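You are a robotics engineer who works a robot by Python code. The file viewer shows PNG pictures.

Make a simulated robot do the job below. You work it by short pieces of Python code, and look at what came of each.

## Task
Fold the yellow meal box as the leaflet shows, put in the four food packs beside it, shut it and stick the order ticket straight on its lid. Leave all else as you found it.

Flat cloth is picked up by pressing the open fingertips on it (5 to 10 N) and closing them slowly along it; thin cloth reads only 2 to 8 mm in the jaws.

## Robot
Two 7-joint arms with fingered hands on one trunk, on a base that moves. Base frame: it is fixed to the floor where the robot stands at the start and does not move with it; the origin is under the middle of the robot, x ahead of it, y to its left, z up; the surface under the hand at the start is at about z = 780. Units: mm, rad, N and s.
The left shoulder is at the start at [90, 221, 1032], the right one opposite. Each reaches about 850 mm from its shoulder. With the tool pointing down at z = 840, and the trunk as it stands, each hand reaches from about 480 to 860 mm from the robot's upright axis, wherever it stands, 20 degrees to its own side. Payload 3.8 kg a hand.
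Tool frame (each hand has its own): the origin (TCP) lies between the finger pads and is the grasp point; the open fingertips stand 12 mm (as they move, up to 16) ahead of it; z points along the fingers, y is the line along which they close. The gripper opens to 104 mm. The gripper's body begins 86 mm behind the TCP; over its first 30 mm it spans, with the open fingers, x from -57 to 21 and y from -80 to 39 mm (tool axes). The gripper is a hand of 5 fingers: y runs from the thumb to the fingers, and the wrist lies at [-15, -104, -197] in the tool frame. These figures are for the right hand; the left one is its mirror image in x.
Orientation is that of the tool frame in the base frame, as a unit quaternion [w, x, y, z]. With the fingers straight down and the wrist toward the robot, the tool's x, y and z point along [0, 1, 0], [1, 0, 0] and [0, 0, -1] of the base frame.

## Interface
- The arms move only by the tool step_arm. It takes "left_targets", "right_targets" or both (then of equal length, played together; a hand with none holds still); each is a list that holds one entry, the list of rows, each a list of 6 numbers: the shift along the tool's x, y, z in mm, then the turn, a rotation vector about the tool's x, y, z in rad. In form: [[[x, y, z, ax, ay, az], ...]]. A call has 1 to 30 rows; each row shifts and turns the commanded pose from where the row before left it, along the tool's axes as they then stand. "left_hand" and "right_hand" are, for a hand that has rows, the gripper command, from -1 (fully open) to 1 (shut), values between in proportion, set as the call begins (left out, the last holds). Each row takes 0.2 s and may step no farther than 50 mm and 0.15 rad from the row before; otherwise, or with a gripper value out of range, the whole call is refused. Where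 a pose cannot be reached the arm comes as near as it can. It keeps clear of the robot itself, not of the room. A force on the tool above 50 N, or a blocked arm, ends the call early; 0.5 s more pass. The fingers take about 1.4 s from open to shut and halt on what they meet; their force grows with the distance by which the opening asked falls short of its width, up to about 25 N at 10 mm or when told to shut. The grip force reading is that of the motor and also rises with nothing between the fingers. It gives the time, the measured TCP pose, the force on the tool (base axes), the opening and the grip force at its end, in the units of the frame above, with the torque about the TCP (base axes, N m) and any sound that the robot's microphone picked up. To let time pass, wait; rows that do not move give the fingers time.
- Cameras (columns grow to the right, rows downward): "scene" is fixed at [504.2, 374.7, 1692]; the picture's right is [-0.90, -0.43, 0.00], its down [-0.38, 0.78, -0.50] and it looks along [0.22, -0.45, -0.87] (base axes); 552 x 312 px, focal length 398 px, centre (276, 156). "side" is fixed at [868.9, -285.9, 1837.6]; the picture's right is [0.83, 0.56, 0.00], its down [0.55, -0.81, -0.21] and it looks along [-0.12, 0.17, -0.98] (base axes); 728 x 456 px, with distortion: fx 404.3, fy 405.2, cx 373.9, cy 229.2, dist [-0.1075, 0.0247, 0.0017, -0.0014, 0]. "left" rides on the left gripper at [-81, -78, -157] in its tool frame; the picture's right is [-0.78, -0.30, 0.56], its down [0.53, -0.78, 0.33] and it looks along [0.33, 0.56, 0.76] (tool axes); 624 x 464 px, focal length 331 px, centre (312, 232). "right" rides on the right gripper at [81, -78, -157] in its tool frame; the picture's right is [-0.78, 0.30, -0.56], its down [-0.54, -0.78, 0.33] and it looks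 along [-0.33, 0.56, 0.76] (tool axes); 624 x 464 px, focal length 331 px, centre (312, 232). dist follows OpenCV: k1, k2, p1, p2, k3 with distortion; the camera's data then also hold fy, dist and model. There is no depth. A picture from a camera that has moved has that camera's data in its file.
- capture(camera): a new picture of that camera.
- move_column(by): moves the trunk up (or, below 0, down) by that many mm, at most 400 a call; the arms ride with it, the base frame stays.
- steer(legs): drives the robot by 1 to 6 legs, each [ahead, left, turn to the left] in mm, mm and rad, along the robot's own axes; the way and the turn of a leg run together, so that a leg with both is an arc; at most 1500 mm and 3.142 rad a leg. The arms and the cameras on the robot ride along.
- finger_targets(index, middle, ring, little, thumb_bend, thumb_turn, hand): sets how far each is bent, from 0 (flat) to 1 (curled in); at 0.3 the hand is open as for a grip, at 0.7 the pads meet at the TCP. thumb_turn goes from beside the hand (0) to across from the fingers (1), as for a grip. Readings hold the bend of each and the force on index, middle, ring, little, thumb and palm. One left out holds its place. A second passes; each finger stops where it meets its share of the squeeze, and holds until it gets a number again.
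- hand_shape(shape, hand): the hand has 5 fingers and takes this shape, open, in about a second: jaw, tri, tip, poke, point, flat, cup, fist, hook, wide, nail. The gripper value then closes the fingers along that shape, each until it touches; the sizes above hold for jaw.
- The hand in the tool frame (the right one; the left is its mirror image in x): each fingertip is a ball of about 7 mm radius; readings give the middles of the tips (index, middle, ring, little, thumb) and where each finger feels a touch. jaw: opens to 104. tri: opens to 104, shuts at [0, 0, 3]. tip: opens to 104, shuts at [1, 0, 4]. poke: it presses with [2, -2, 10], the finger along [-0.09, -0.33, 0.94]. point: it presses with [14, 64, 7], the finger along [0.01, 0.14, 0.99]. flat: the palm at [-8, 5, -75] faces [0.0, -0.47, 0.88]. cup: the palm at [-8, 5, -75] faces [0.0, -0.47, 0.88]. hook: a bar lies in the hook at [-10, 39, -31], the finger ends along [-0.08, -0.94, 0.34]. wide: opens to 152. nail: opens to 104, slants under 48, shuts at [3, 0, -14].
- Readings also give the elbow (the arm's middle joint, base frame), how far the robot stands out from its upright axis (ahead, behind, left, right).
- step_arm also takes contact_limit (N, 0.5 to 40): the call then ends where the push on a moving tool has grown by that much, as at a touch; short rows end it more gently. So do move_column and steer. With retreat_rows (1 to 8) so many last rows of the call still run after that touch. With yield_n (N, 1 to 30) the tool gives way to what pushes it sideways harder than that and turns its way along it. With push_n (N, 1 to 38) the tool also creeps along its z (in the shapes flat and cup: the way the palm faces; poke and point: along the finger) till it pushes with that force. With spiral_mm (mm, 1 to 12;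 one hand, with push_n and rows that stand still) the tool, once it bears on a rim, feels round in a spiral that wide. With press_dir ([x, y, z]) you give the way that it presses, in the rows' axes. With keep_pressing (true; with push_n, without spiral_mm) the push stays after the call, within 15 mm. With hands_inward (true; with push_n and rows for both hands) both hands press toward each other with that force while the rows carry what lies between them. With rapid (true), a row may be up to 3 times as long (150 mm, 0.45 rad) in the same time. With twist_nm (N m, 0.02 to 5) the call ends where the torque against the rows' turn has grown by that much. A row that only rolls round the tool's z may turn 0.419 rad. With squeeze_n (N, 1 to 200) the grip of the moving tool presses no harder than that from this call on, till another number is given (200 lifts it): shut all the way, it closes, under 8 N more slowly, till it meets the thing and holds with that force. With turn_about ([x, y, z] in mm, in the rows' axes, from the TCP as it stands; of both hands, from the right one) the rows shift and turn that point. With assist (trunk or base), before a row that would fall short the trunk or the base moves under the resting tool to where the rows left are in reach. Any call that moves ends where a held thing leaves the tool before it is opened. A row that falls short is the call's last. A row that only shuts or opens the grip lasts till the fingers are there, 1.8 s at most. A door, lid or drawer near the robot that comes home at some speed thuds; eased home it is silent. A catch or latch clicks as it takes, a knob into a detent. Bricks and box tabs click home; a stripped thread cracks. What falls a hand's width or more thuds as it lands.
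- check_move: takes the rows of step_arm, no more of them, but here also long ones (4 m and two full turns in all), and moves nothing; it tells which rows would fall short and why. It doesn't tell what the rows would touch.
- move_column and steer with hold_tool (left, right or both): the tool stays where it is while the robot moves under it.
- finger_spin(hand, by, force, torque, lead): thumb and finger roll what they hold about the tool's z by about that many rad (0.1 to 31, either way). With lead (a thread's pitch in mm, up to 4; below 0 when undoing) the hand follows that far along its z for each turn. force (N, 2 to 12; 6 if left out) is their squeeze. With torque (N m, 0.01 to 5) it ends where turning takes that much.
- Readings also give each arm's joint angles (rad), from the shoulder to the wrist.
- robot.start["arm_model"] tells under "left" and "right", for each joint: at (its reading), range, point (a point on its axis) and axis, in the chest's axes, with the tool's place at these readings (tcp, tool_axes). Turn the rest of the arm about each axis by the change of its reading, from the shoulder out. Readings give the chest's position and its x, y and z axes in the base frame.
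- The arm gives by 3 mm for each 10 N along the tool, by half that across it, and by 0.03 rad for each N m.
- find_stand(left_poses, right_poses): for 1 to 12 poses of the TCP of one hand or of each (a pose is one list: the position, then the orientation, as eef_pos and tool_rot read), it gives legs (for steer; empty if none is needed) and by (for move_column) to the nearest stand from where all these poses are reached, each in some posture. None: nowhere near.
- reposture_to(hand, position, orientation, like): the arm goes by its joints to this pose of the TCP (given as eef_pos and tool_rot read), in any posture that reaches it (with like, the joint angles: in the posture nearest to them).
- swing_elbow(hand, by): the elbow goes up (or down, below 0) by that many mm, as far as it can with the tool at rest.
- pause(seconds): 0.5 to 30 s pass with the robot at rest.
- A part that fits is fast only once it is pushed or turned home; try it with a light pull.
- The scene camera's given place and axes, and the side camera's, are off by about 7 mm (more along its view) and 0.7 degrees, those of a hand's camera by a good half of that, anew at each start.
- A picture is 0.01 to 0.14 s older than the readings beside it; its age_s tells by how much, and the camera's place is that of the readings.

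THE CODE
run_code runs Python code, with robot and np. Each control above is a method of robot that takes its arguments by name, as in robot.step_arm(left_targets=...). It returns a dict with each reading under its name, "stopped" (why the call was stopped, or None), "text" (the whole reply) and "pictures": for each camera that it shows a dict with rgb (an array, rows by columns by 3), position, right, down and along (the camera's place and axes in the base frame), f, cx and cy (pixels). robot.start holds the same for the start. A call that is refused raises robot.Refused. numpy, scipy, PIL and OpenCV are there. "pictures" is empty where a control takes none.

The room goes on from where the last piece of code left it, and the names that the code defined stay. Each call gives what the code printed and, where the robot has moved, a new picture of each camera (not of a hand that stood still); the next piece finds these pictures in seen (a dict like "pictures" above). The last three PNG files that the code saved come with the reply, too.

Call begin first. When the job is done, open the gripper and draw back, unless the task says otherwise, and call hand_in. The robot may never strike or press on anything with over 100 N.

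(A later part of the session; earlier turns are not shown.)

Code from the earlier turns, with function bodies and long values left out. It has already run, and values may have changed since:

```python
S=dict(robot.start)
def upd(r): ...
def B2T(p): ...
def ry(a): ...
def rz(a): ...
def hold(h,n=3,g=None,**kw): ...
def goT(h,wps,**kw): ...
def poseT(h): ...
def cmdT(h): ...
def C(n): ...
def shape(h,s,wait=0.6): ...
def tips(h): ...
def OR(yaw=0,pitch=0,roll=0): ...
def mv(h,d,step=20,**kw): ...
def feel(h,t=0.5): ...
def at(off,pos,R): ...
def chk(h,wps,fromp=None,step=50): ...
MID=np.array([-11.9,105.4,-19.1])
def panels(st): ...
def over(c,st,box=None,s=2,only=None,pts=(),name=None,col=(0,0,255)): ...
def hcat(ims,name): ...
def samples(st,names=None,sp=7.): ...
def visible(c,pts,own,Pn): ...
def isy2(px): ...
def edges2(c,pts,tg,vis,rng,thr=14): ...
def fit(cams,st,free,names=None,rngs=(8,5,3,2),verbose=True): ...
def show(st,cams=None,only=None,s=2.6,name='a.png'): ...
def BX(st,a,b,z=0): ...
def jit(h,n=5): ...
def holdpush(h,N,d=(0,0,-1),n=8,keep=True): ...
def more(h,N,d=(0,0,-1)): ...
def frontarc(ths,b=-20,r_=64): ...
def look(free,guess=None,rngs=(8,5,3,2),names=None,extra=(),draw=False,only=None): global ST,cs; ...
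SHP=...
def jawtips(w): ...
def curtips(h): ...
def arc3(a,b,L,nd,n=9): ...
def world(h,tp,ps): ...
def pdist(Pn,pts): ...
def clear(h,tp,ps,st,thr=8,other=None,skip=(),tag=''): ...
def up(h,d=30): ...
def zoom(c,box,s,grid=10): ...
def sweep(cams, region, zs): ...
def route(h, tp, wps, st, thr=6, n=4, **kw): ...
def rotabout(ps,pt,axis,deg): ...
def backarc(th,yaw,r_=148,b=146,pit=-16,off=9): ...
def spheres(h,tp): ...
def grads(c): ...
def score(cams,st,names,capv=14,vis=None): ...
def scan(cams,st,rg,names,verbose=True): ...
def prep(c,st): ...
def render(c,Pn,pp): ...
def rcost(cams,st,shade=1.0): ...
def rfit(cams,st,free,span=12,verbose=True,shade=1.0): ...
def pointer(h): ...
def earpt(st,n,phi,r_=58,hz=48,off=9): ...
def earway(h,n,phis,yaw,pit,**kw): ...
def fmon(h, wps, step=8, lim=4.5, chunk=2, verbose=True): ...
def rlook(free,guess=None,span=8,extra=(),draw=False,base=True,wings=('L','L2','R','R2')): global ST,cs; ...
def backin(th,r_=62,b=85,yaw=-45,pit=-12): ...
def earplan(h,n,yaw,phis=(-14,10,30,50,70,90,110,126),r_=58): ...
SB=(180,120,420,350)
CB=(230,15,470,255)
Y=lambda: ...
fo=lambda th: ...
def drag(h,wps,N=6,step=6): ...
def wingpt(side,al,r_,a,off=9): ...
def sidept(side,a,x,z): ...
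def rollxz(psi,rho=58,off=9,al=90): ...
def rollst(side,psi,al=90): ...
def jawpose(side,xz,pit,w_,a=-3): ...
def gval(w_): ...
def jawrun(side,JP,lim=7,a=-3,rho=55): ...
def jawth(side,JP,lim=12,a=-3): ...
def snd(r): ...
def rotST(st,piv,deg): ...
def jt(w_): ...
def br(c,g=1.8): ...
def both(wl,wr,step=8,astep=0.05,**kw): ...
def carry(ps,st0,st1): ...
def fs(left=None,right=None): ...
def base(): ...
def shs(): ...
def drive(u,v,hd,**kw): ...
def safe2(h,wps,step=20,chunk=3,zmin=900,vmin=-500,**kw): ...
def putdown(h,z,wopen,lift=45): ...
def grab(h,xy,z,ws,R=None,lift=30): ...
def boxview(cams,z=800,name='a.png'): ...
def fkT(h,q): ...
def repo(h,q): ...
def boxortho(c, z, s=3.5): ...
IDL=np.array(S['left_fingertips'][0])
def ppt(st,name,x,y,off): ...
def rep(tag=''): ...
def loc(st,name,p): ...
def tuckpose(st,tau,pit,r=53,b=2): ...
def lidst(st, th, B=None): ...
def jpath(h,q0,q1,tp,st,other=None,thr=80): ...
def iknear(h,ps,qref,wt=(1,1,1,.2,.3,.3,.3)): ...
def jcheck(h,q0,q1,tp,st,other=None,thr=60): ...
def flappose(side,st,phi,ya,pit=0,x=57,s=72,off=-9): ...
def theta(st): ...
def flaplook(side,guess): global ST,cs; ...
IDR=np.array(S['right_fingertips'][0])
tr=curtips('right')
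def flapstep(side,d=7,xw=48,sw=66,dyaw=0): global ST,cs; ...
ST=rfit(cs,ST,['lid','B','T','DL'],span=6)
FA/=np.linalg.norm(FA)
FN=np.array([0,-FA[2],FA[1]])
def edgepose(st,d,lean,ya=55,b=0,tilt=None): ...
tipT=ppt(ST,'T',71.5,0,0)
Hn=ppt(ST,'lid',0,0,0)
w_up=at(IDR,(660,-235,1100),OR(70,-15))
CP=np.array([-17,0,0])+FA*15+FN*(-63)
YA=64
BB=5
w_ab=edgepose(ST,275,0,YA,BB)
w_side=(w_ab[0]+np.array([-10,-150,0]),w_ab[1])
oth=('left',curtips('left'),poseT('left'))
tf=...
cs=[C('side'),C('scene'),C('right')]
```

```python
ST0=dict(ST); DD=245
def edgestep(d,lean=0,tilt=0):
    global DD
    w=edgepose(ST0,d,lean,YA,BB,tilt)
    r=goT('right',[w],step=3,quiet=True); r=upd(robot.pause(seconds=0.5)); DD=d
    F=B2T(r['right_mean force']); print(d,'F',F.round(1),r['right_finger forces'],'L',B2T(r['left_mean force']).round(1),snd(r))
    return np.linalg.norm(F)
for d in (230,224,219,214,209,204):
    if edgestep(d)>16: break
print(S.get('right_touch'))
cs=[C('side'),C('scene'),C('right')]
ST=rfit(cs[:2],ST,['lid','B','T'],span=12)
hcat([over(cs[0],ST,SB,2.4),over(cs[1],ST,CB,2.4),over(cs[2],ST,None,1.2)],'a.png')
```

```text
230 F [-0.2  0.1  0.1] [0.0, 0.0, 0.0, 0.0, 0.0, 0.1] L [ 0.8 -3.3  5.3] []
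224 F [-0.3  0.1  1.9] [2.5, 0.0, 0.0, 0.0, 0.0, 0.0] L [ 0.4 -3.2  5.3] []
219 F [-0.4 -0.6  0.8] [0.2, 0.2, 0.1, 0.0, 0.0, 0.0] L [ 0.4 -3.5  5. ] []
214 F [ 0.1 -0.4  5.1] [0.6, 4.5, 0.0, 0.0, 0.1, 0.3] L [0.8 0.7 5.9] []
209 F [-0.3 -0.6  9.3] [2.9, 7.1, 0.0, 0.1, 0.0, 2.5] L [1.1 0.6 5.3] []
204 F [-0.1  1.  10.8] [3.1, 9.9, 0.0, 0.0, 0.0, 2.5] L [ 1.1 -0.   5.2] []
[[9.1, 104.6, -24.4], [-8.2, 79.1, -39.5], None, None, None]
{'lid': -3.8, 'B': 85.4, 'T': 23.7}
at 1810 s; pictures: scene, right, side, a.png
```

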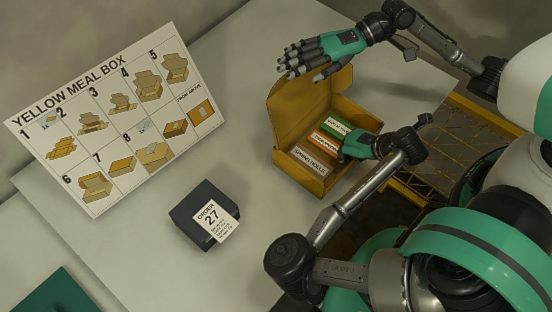

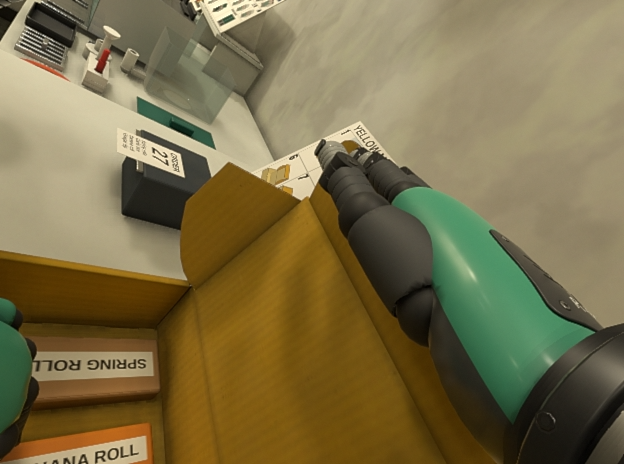

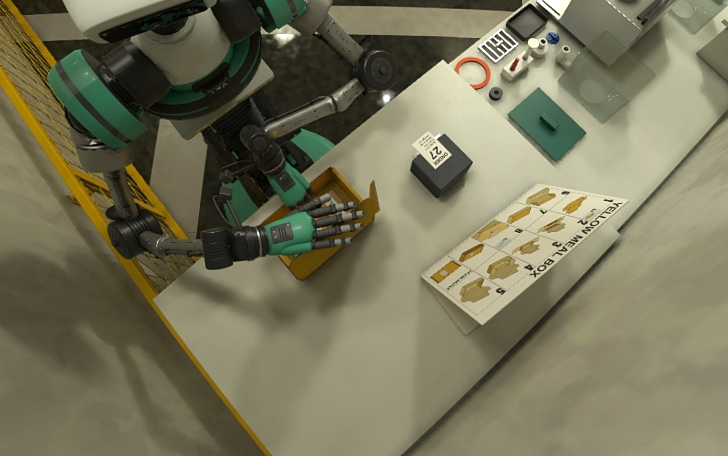

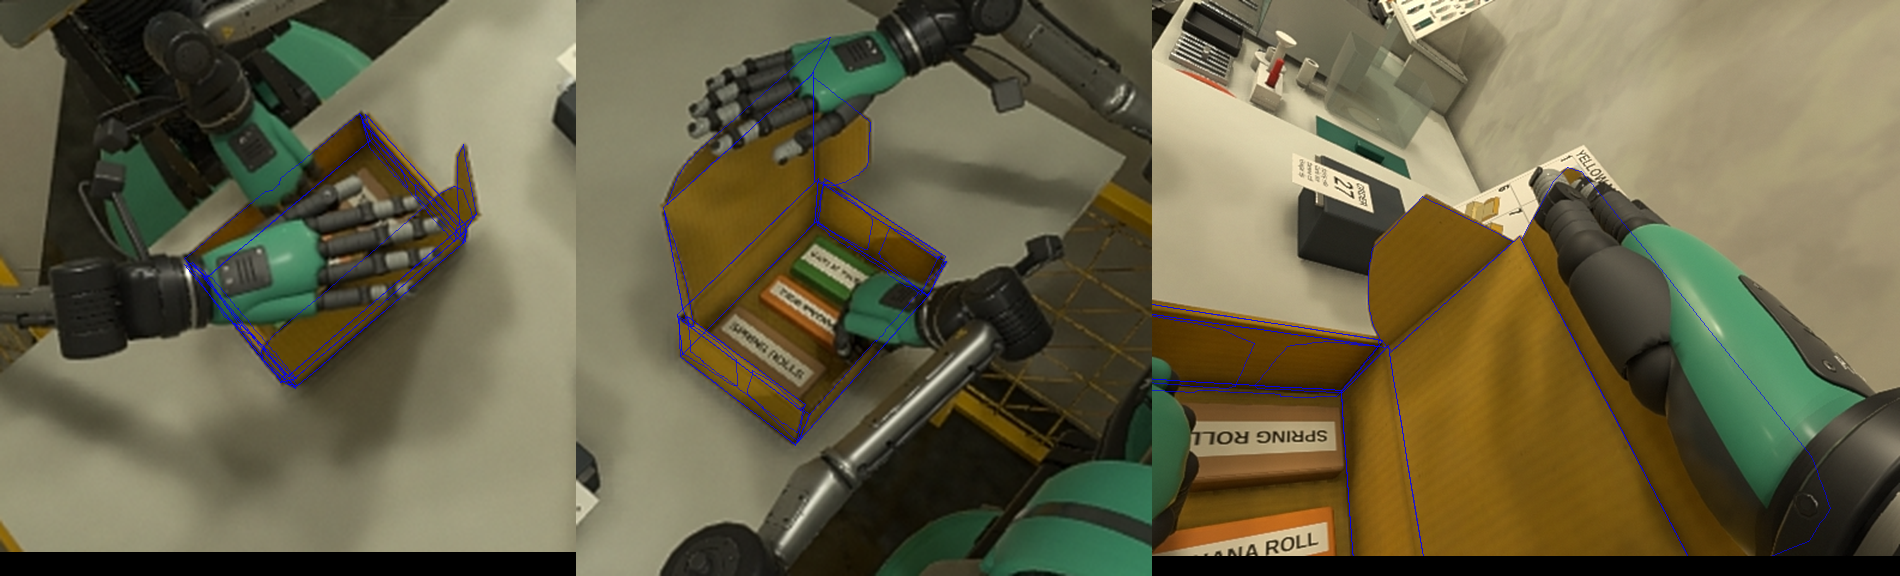

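```python
for d in (199,194,188,182,176):
    if edgestep(d,lean=-1.5,tilt=0)>17: break
print(S.get('right_touch'))
cs=[C('side'),C('scene'),C('right')]
ST=rfit(cs[:2],dict(lidst(ST,108),T=58),['lid','B','T'],span=12); print(theta(ST))
hcat([over(cs[0],ST,SB,2.4),over(cs[1],ST,CB,2.4),over(cs[2],ST,None,1.2)],'a.png')
```

```text
199 F [-0.1 -0.1  9.5] [4.8, 9.7, 0.0, 0.0, 0.0, 2.4] L [1.4 0.5 4.8] []
194 F [-0.3 -0.5  8.2] [4.8, 11.5, 0.1, 0.0, 0.0, 0.8] L [1.2 0.4 4.9] []
188 F [-0.7 -1.8  6.2] [6.9, 11.6, 0.0, 0.1, 0.0, 0.8] L [0.6 0.7 5.1] []
182 F [-0.9 -0.   5.1] [4.3, 0.0, 0.0, 0.0, 0.0, 0.0] L [1.  0.6 4.8] []
176 F [-0.5 -0.7  4.2] [0.0, 0.1, 0.1, 0.0, 0.0, 3.8] L [1.2 0.1 4.3] []
[[14.1, 51.9, -47.7], None, None, None, None]
{'lid': -3.7, 'B': 83.8, 'T': 66.9}
99.915
at 1818 s; pictures: scene, right, side, a.png
```

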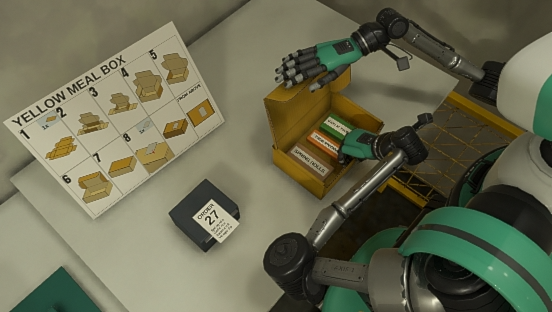

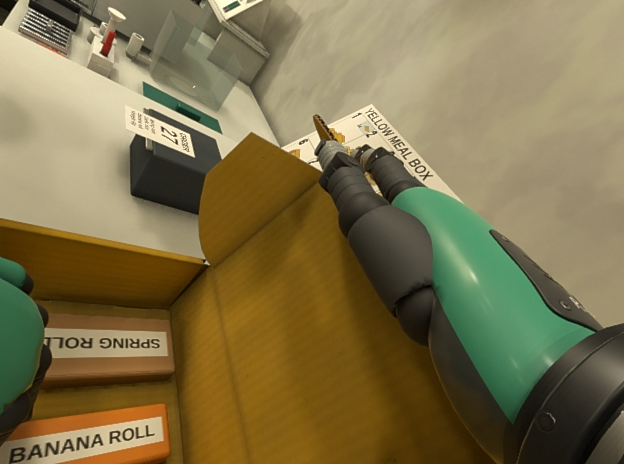

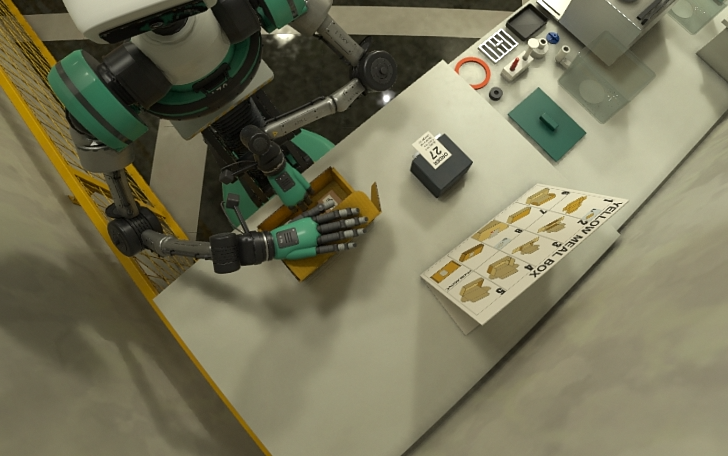

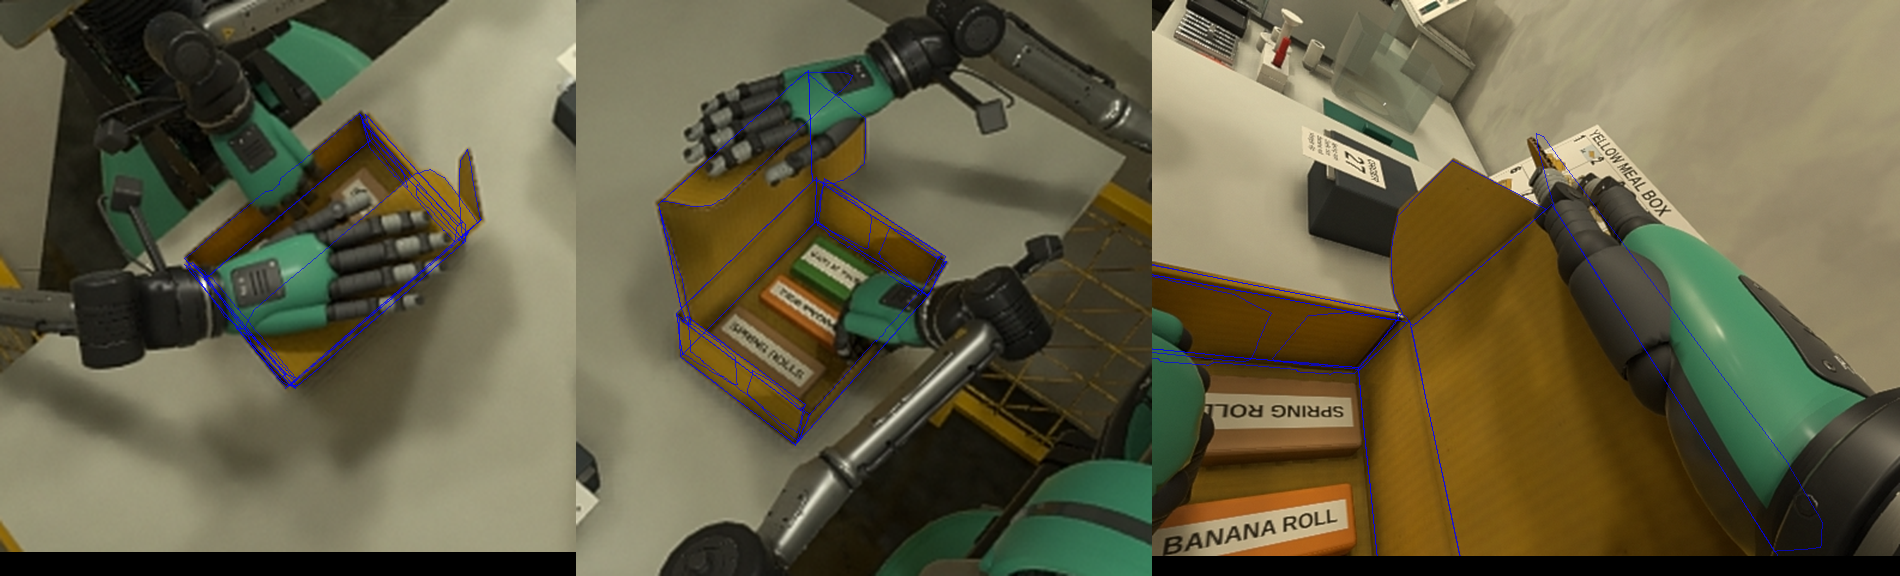

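```python
for d,l in ((170,-3),(165,-4.5),(161,-5.5)):
    if edgestep(d,lean=l,tilt=0)>14: break
print(S.get('right_touch'))
cs=[C('side'),C('scene'),C('right')]
ST=rfit(cs[:2],dict(lidst(ST,104),T=80),['lid','B','T'],span=10); print(theta(ST))
hcat([over(cs[0],ST,SB,2.4),over(cs[1],ST,CB,2.4),over(cs[2],ST,None,1.2)],'a.png')
```

```text
170 F [-1.5 -0.8  3.7] [0.0, 0.0, 0.0, 0.0, 0.0, 3.7] L [1.2 0.4 4.4] []
165 F [-1.  -1.5  3. ] [0.2, 0.1, 0.0, 0.0, 0.1, 3.1] L [0.7 1.3 5. ] []
161 F [-0.8 -1.3  3. ] [0.7, 0.0, 0.0, 0.0, 0.1, 2.4] L [0.8 3.  5.3] []
[[13.4, 93.5, -19.3], None, None, None, None]
{'lid': -14.1, 'B': 86.0, 'T': 87.8}
108.18
at 1822 s; pictures: scene, right, side, a.png
```

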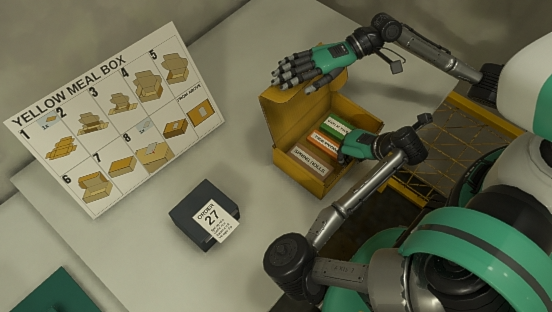

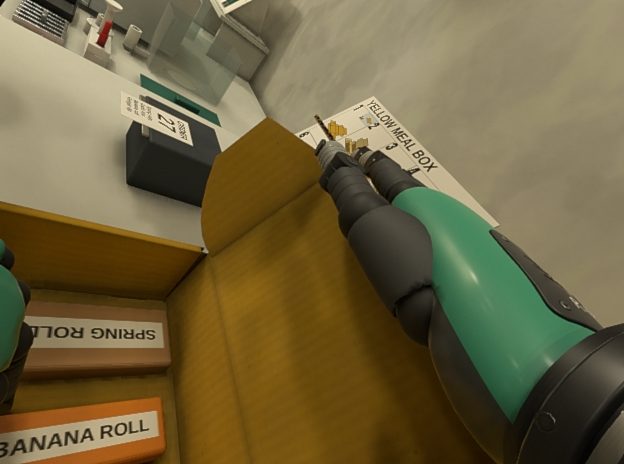

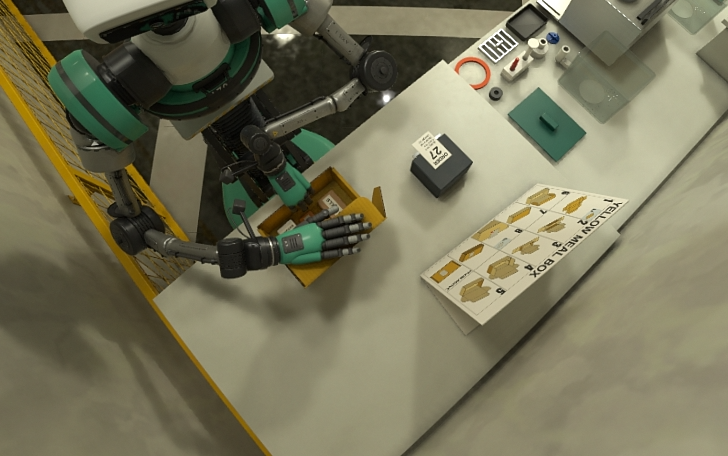

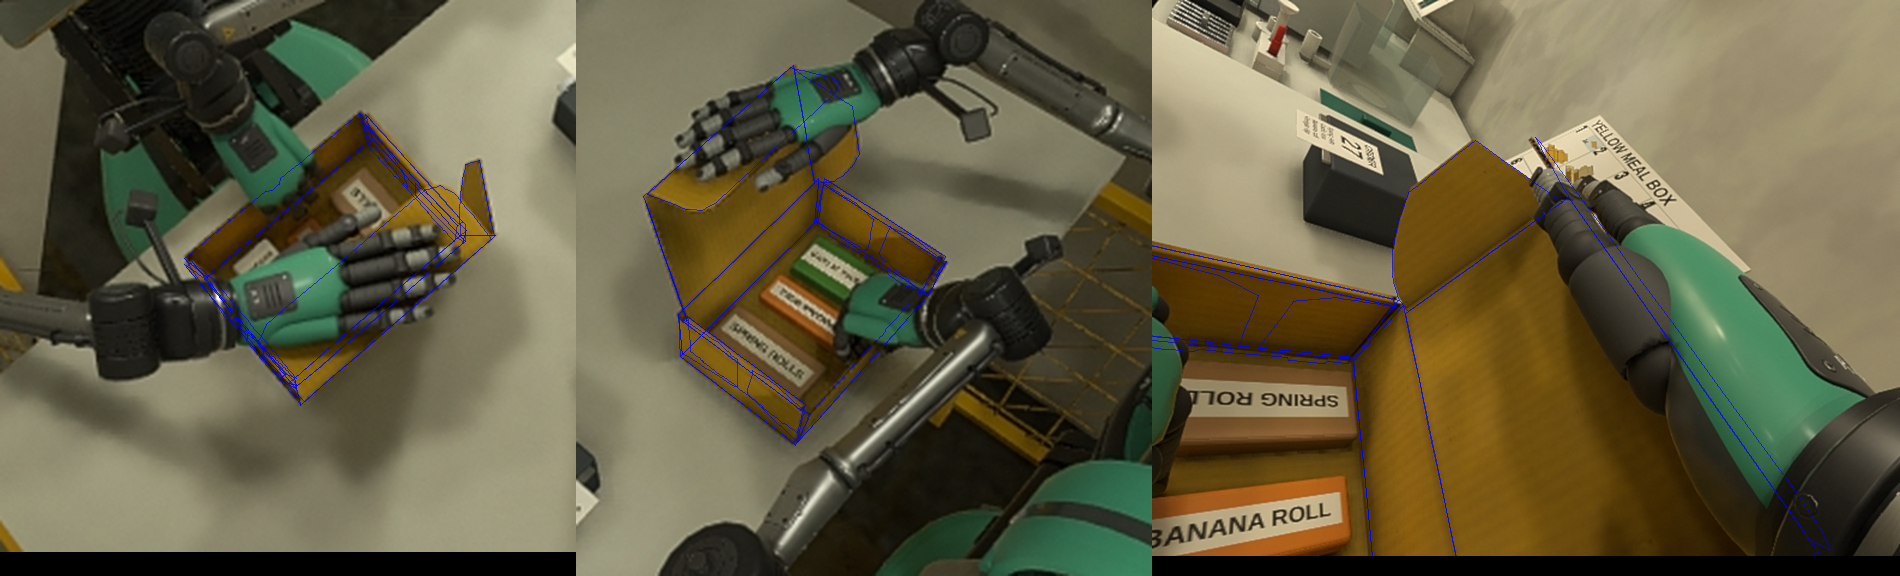

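```python
wps=[edgepose(ST0,200,-3,YA,BB,0),edgepose(ST0,262,0,YA,BB,0)]
w_side=(wps[1][0]+np.array([-40,-215,0]),wps[1][1])
if chk('right',wps+[w_side]):
    goT('right',wps,step=8); safe2('right',[w_side],step=25); upd(robot.pause(seconds=1))
cs=[C('side'),C('scene'),C('right')]
ST=fit(cs,dict(lidst(ST,98),T=65),['u','v','yaw'],names=['F','R','L','L1','R1','base'],rngs=(6,3,2))
ST=rfit(cs,ST,['lid','B','T','DR','DL'],span=9); print(theta(ST))
hcat([over(cs[0],ST,SB,2.4),over(cs[1],ST,CB,2.4),over(cs[2],ST,None,1.2)],'a.png')
```

```text
R T[ 707.6  -26.5 1058.2] F[ 0.2  0.4 -0.3] ff[0.0, 0.1, 0.0, 0.1, 0.0, 0.0] err[ 1.2 -1.   0.7] ae0.3 elb[ 435. -355.  975.] 
R T[ 664.3 -240.1 1059.2] F[ 0.8 -0.5  0.1] ff[0.0, 0.0, 0.0, 0.0, 0.0, 0.0] err[-2.1  0.4  1.7] ae0.2 elb[ 331. -436.  983.] 
{'u': 644.2, 'v': -21.8, 'yaw': -1.1} n [133, 203, 189] med 0.46
{'lid': -2.6, 'B': 85.0, 'T': 58.7, 'DR': 87.9, 'DL': 58.2}
97.604
at 1830 s; pictures: scene, right, side, a.png
```

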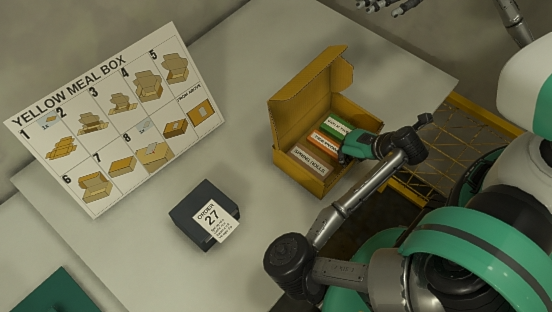

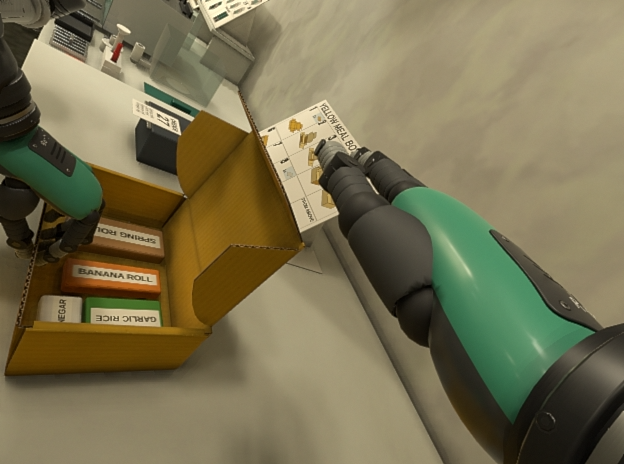

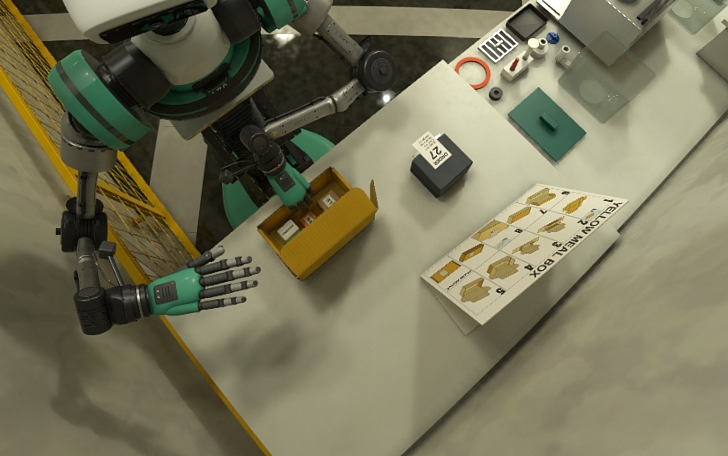

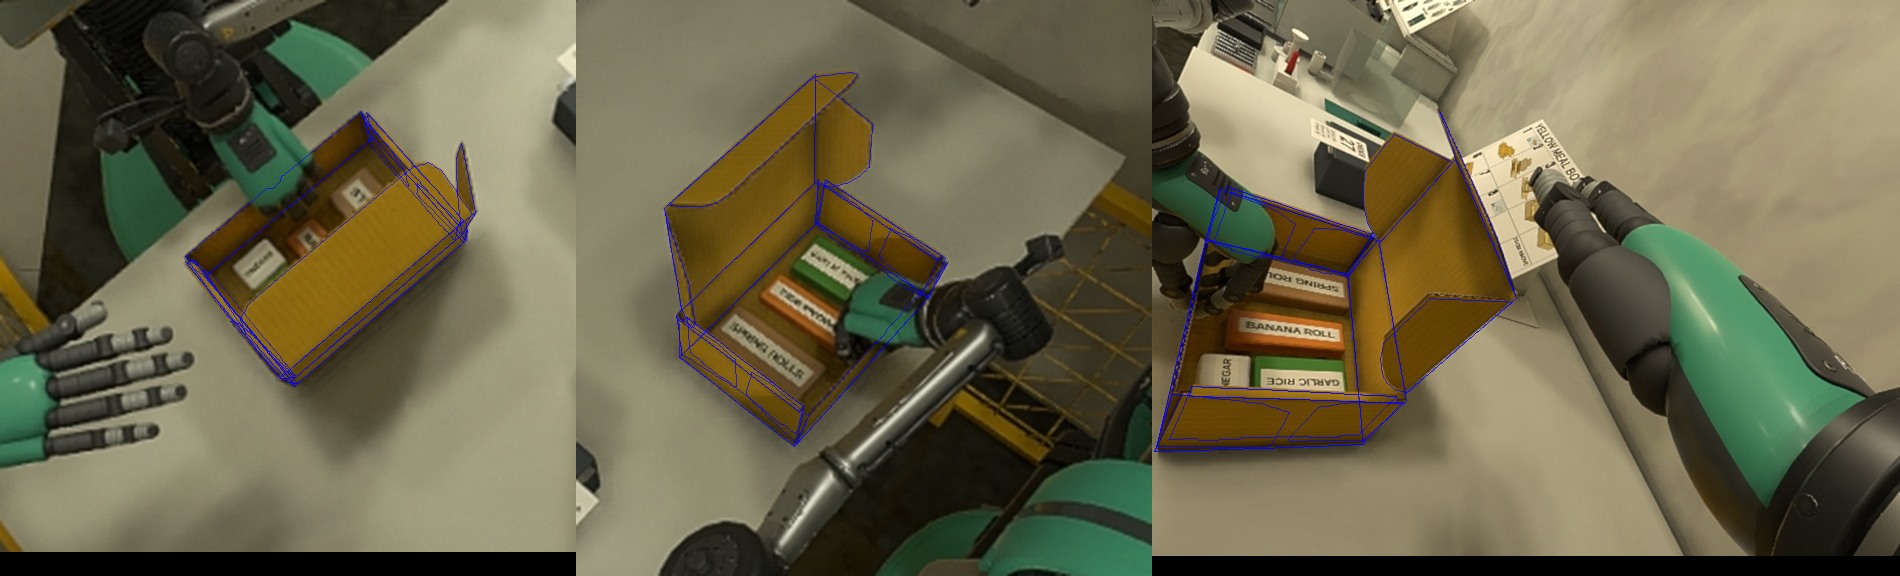

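```python
mv('left',[0,0,2],quiet=True)
hold('left',6,g=gval(26)); upd(robot.pause(seconds=0.5)); rep()
print(S['left_joint angles'])
p,R=cmdT('left')
w1=(p+np.array([0,0,75]),R)
if route('left',curtips('left'),[w1],ST,thr=6):
    goT('left',[w1],step=10)
cs=[C('side'),C('scene'),C('left')]
ST=fit(cs,ST,['u','v','yaw'],names=['R','L','L1','R1','base'],rngs=(6,3,2))
ST=rfit(cs,ST,['F','lid','B'],span=6); print(theta(ST))
hcat([over(cs[0],ST,SB,2.4),over(cs[1],ST,CB,2.4),over(cs[2],ST,None,1.2)],'a.png')
print(S['left_joint angles'])
```

```text
L T[560.2 -31.3 823.3] F[-0.1  0.7 -0.6] ff[0.0, 0.0, 0.0, 0.0, 0.0, 0.0] err[-1.6  1.6 -1.7] ae0.5 elb[487. 316. 972.] 
 L [0.0, 0.0, 0.0, 0.1, 0.1, 0.1] [-0.4  0.  -0.4] R [0.0, 0.0, 0.0, 0.1, 0.0, 0.1] [-0.4  0.7  0.6] elb [ 336. -435.  985.]
[0.988, 0.435, -1.466, 2.222, 0.258, -1.792, 1.524]
L T[560.9 -31.7 901.7] F[ 0.3  0.8 -0.1] ff[0.0, 0.0, 0.1, 0.0, 0.1, 0.0] err[-0.9  1.2  1.7] ae0.6 elb[503. 299. 992.] 
{'u': 645.9, 'v': -24.0, 'yaw': -1.2} n [98, 136, 83] med 0.62
{'F': 84.8, 'lid': 0.2, 'B': 83.6}
96.1685
[1.068, 0.377, -1.316, 2.304, 0.408, -1.967, 1.477]
at 1835 s; pictures: scene, left, side, a.png
```

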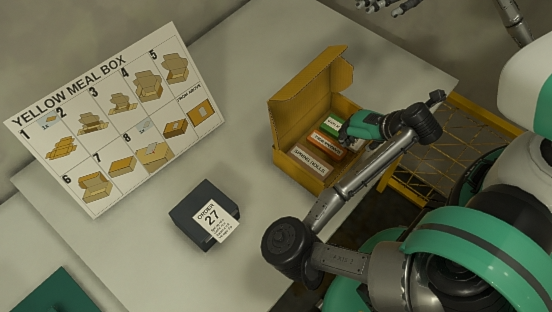

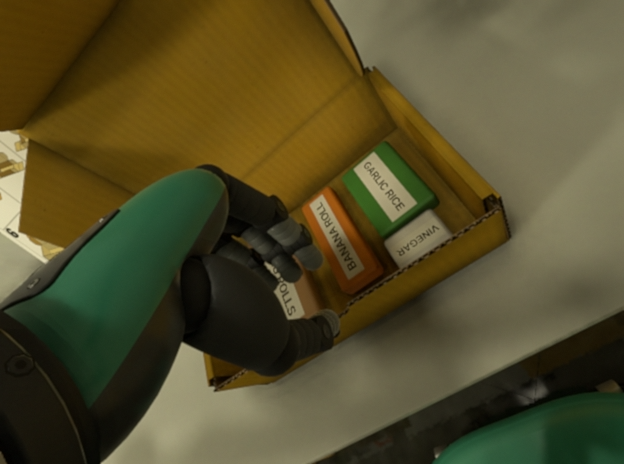

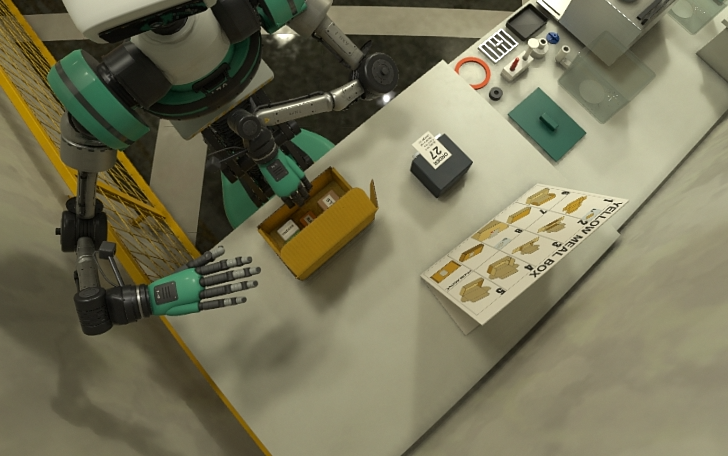

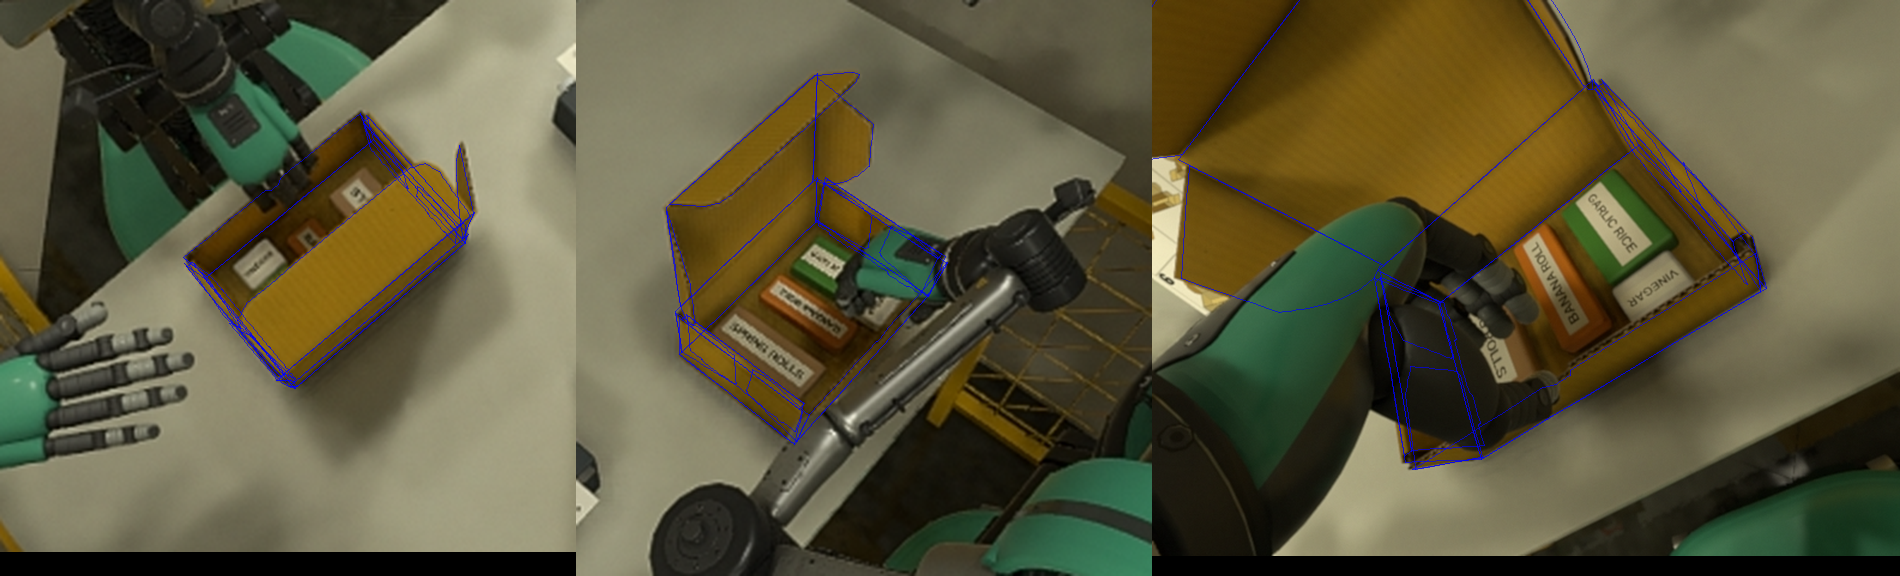

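```python
wa=(np.array([565,120,935.]),OR(-35,0)); wb=at(IDL,(670,215,945),OR(-80,0))
if route('left',curtips('left'),[wa,wb],ST,thr=25):
    r=safe2('left',[wa,wb],step=25)
    tl=pointer('left'); print(S['left_joint angles'])
def tuckpad(st,r=25,b=15,ya=72,off=-8.5,pit=8,dt=0):
    el=theta(st)-st['T']+dt
    return at(MID,ppt(st,'T',r,b,off),rz(st['yaw'])@ry(el)@OR(ya,-28+pit))
seq=[tuckpad(ST,off=-40,dt=-8),tuckpad(ST,dt=-8)]+[tuckpad(lidst(ST,th),dt=-5) for th in (85,70,55,42)]
print(chk('right',seq))
for th in (96,85,70,55,42):
    s2=dict(lidst(ST,th),DL=92); wl=flappose('L',s2,92,85,x=52,s=88)
    clear('right',tf,tuckpad(s2,dt=-5),s2,thr=25,other=('left',tl,wl),tag=th); clear('left',tl,wl,s2,thr=25)
```

```text
left 9 rows: left hand would fall short: row 2, 3, 4, 5, 6, 7 (row 2: joint 4 at its end (1 is at the shoulder); short by 12.0 mm and 0.035 rad; another posture of the arm reaches the last pose; with assist the robot looks for a place from which the rows are in reach)
True
96 r reach 472 lid:r8:7 T:i8:0
 l reach 444 DL:i8:1
85 r reach 416 lid:r8:7 T:i8:0
 l reach 429 DL:i8:1
70 r reach 345 lid:r8:7 T:i8:0
 l reach 412 DL:i8:1
55 r reach 292 lid:r8:7 T:i8:0
 l reach 402 DL:i8:1
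42 r reach 271 lid:r8:7 T:i8:0
 l reach 400 FL:i8:21 L:i8:11 L1:i8:10 L2:i8:10 DL:i8:1
at 1835 s; pictures: scene, side
```

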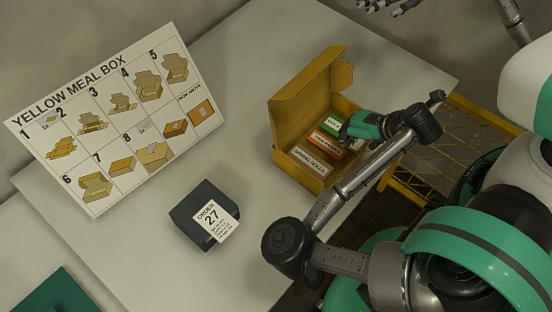

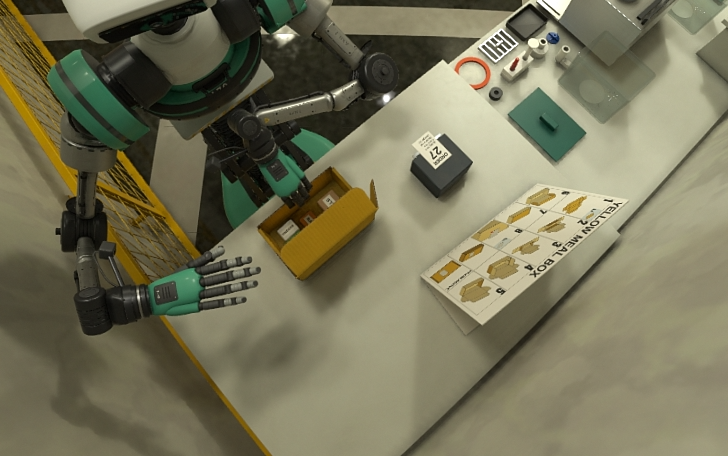

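```python
print(base()); b=base()
drive(b[0]-60,b[1],b[2])
wa0=(np.array([560,30,925.]),OR(-35,0)); wa=(np.array([585,150,930.]),OR(-58,0)); wb=at(IDL,(670,215,945),OR(-80,0))
if route('left',curtips('left'),[wa0,wa,wb],ST,thr=25):
    r=safe2('left',[wa0,wa,wb],step=25)
    tl=pointer('left'); print(S['left_joint angles'])
```

```text
[210.1   7.7  -3. ]
stopped None None [] [147.6  13.7  -2.8] [array([ 211.,  230., 1152.]), array([ 189., -212., 1152.])]
L T[500.3 -31.9 900.2] F[ 0.5  0.9 -1.3] ff[0.0, 0.0, 0.0, 0.1, 0.1, 0.1] err[0. 0. 0.] ae0.0 elb[445. 298. 992.] 
R T[ 606.  -240.7 1057.9] F[-0.5 -0.4 -0.7] ff[0.0, 0.0, 0.0, 0.0, 0.0, 0.1] err[0. 0. 0.] ae0.0 elb[ 274. -436.  986.] 
L T[664.5 312.  920.6] F[-0.1 -1.1 -0.7] ff[0.0, 0.1, 0.1, 0.1, 0.0, 0.1] err[-0.6  0.1  0.9] ae0.2 elb[ 338.  487. 1092.] 
left [0.01, 1.0, 1.0, 1.0, 0.98, 0.87] [[-11.6, 95.2, -23.9], [9.9, -6.6, -57.2], [25.1, -9.0, -61.8], [38.1, -11.5, -67.6], [-18.1, 30.3, -27.1]]
[1.077, 1.192, -0.873, 1.531, 1.922, -1.368, -1.129]
at 1849 s; pictures: scene, right, left, side
```

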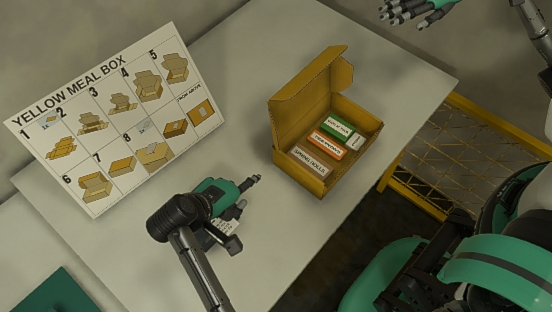

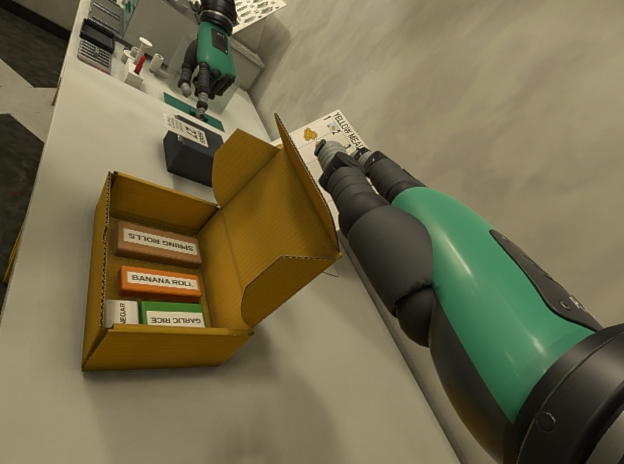

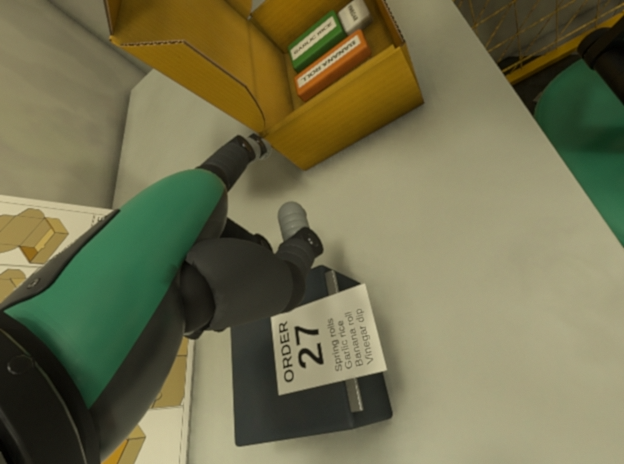

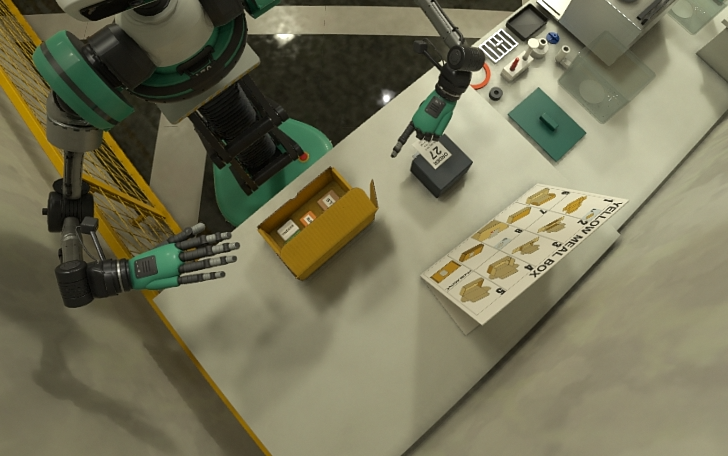

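```python
cT1=C('left')
cs=[C('side'),C('scene'),C('right')]
ST=fit(cs,ST,['u','v','yaw'],names=['R','L','L1','R1','base'],rngs=(6,3,2))
ST=rfit(cs,ST,['F','lid','B','T','DL','DR'],span=5); print(theta(ST))
p,R=cmdT('right')
w0=tuckpad(ST,off=-55,b=-60,dt=-12); w1=tuckpad(ST,off=-25,dt=-8)
seq=[tuckpad(ST,dt=-8),tuckpad(lidst(ST,85),dt=-6)]
if route('right',tf,[(p+np.array([20,0,20]),R),w0,w1],ST,thr=20) and chk('right',[w0,w1]+seq+[tuckpad(lidst(ST,th),dt=-5) for th in (70,55,42)]):
    r=safe2('right',[(p+np.array([20,0,20]),R),w0,w1],step=20)
    if not r['stopped']: fmon('right',seq,step=4,lim=4)
upd(robot.pause(seconds=0.6))
cs=[C('side'),C('scene'),C('left')]
ST=rfit(cs,lidst(ST,87),['lid','B','T'],span=7); print(theta(ST),loc(ST,'T',tips('right'))); rep()
hcat([over(cs[0],ST,SB,2.4),over(cs[1],ST,CB,2.4),over(cs[2],ST,None,1.2)],'a.png')
```

```text
{'u': 645.1, 'v': -22.1, 'yaw': -0.9} n [93, 169, 173] med 0.28
{'F': 85.7, 'lid': 1.7, 'B': 82.5, 'T': 57.4, 'DL': 57.9, 'DR': 87.7}
95.72849999999998
right near: {'T': (15.0, 'i8', np.float64(3.0))}
R T[ 683.9  -91.8 1020.2] F[0.2 0.4 0. ] ff[0.0, 0.0, 0.1, 0.0, 0.0, 0.0] err[-0.3  0.3 -0.1] ae0.3 elb[ 432. -324. 1035.] 
right forces [0.1, 0.1, 0.3, 0.4, 0.4, 0.7, 0.3]
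{'lid': 11.7, 'B': 83.3, 'T': 54.3}
84.998 [[ 53.7  11.   -6.5]
 [ 28.9  14.7  -7.5]
 [ 11.   -0.5 -12.8]
 [ -1.2 -31.4 -18.1]
 [ 95.7 -22.   -6.9]]
 L [0.0, 0.1, 0.0, 0.1, 0.0, 0.0] [ 0.7 -1.6  0.1] R [0.4, 0.0, 0.0, 0.0, 0.0, 0.1] [-0.3  0.1  0.6] elb [ 389. -360. 1001.]
at 1860 s; pictures: scene, right, side, a.png
```

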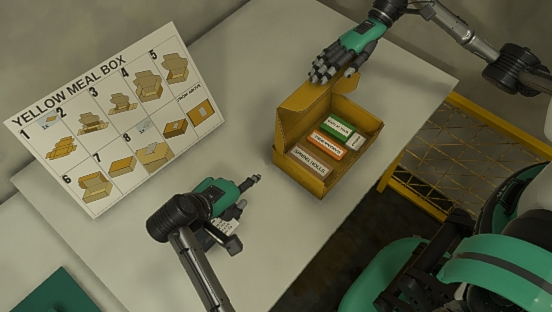

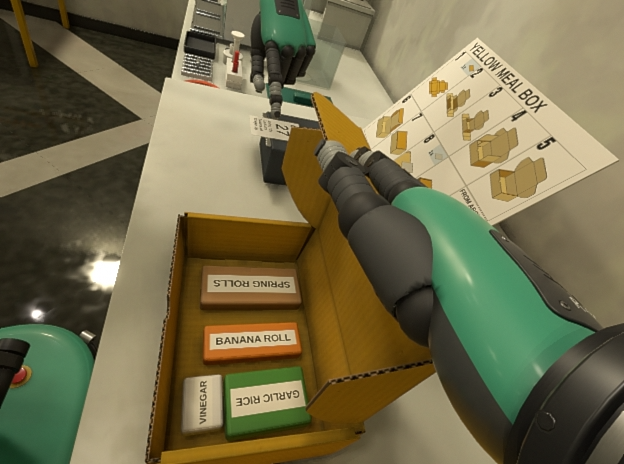

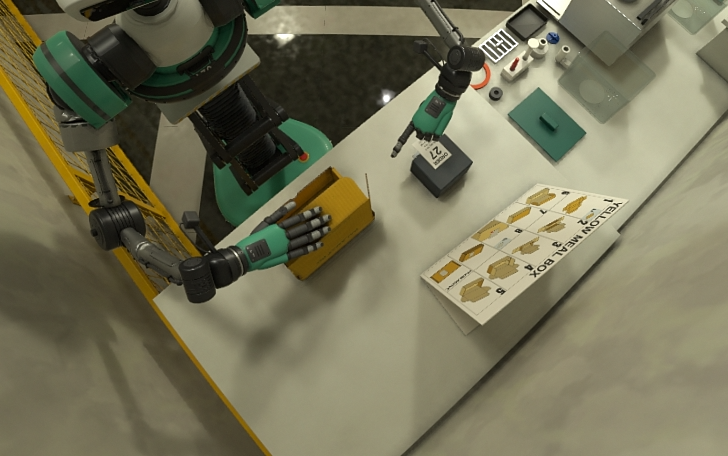

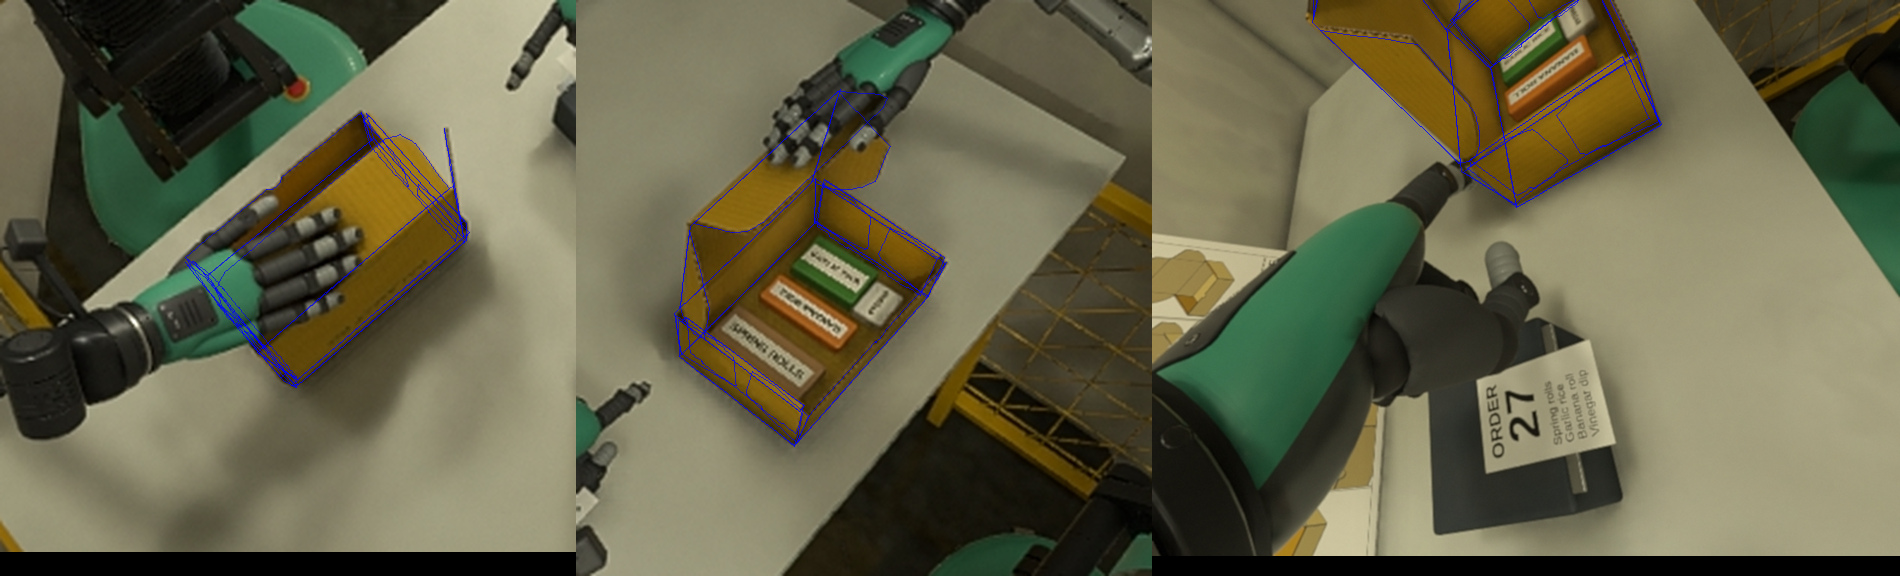

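```python
STa=dict(ST,T=57.5)
fmon('right',[tuckpad(lidst(STa,80),dt=-6)],step=4,lim=4)
s80=lidst(STa,80)
wps=[flappose('L',s80,58,85,x=52,s=85,off=-30),flappose('L',s80,58,85,x=52,s=85,off=-10),flappose('L',s80,72,85,x=50,s=85),flappose('L',s80,84,85,x=49,s=85)]
if route('left',tl,wps,s80,thr=12,skip=('DL',),other=('right',tf,poseT('right'))):
    safe2('left',wps[:1],step=15); fmon('left',wps[1:],step=4,lim=4.5)
upd(robot.pause(seconds=0.6))
def look2(guess,free,span=7,pts=(),third='left',box=None):
    global ST,cs
    cs=[C('side'),C('scene'),C(third)]
    ST=fit(cs[:2],dict(ST,**guess),['u','v','yaw'],names=['R','L','L1','R1','base'],rngs=(8,4,2))
    ST=rfit(cs[:2],ST,free,span=span); print('theta',round(theta(ST),1)); rep()
    hcat([over(cs[0],ST,SB,2.4,pts=pts),over(cs[1],ST,CB,2.4,pts=pts),over(cs[2],None,box,1.2 if box is None else 560/(box[3]-box[1]))],'a.png')
look2(dict(lid=s80['lid'],DL=80),['lid','B','DL','T'])
print(loc(ST,'DL',tips('left')[0]))
```

```text
right forces [0.5, 0.5]
L T[697.3 238.4 912. ] F[ 0.2 -0.8  0. ] ff[0.0, 0.0, 0.0, 0.1, 0.0, 0.0] err[-2.3 -0.6  0.5] ae0.4 elb[ 395.  443. 1071.] 
left forces [0.0, 0.1, 0.3, 0.9, 1.2, 0.7]
{'u': 643.5, 'v': -23.3, 'yaw': -0.6} n [58, 154] med 0.34
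{'lid': 13.3, 'B': 84.1, 'DL': 87.8, 'T': 58.4}
theta 82.6
 L [1.5, 0.0, 0.1, 0.0, 0.1, 0.0] [ 0.1  1.8 -0.3] R [0.1, 1.0, 0.1, 0.0, 0.1, 0.0] [0.7 0.1 0.9] elb [ 372. -373.  989.]
[ 49.9 -82.2 -11.5]
at 1871 s; pictures: scene, right, left, side, a.png
```

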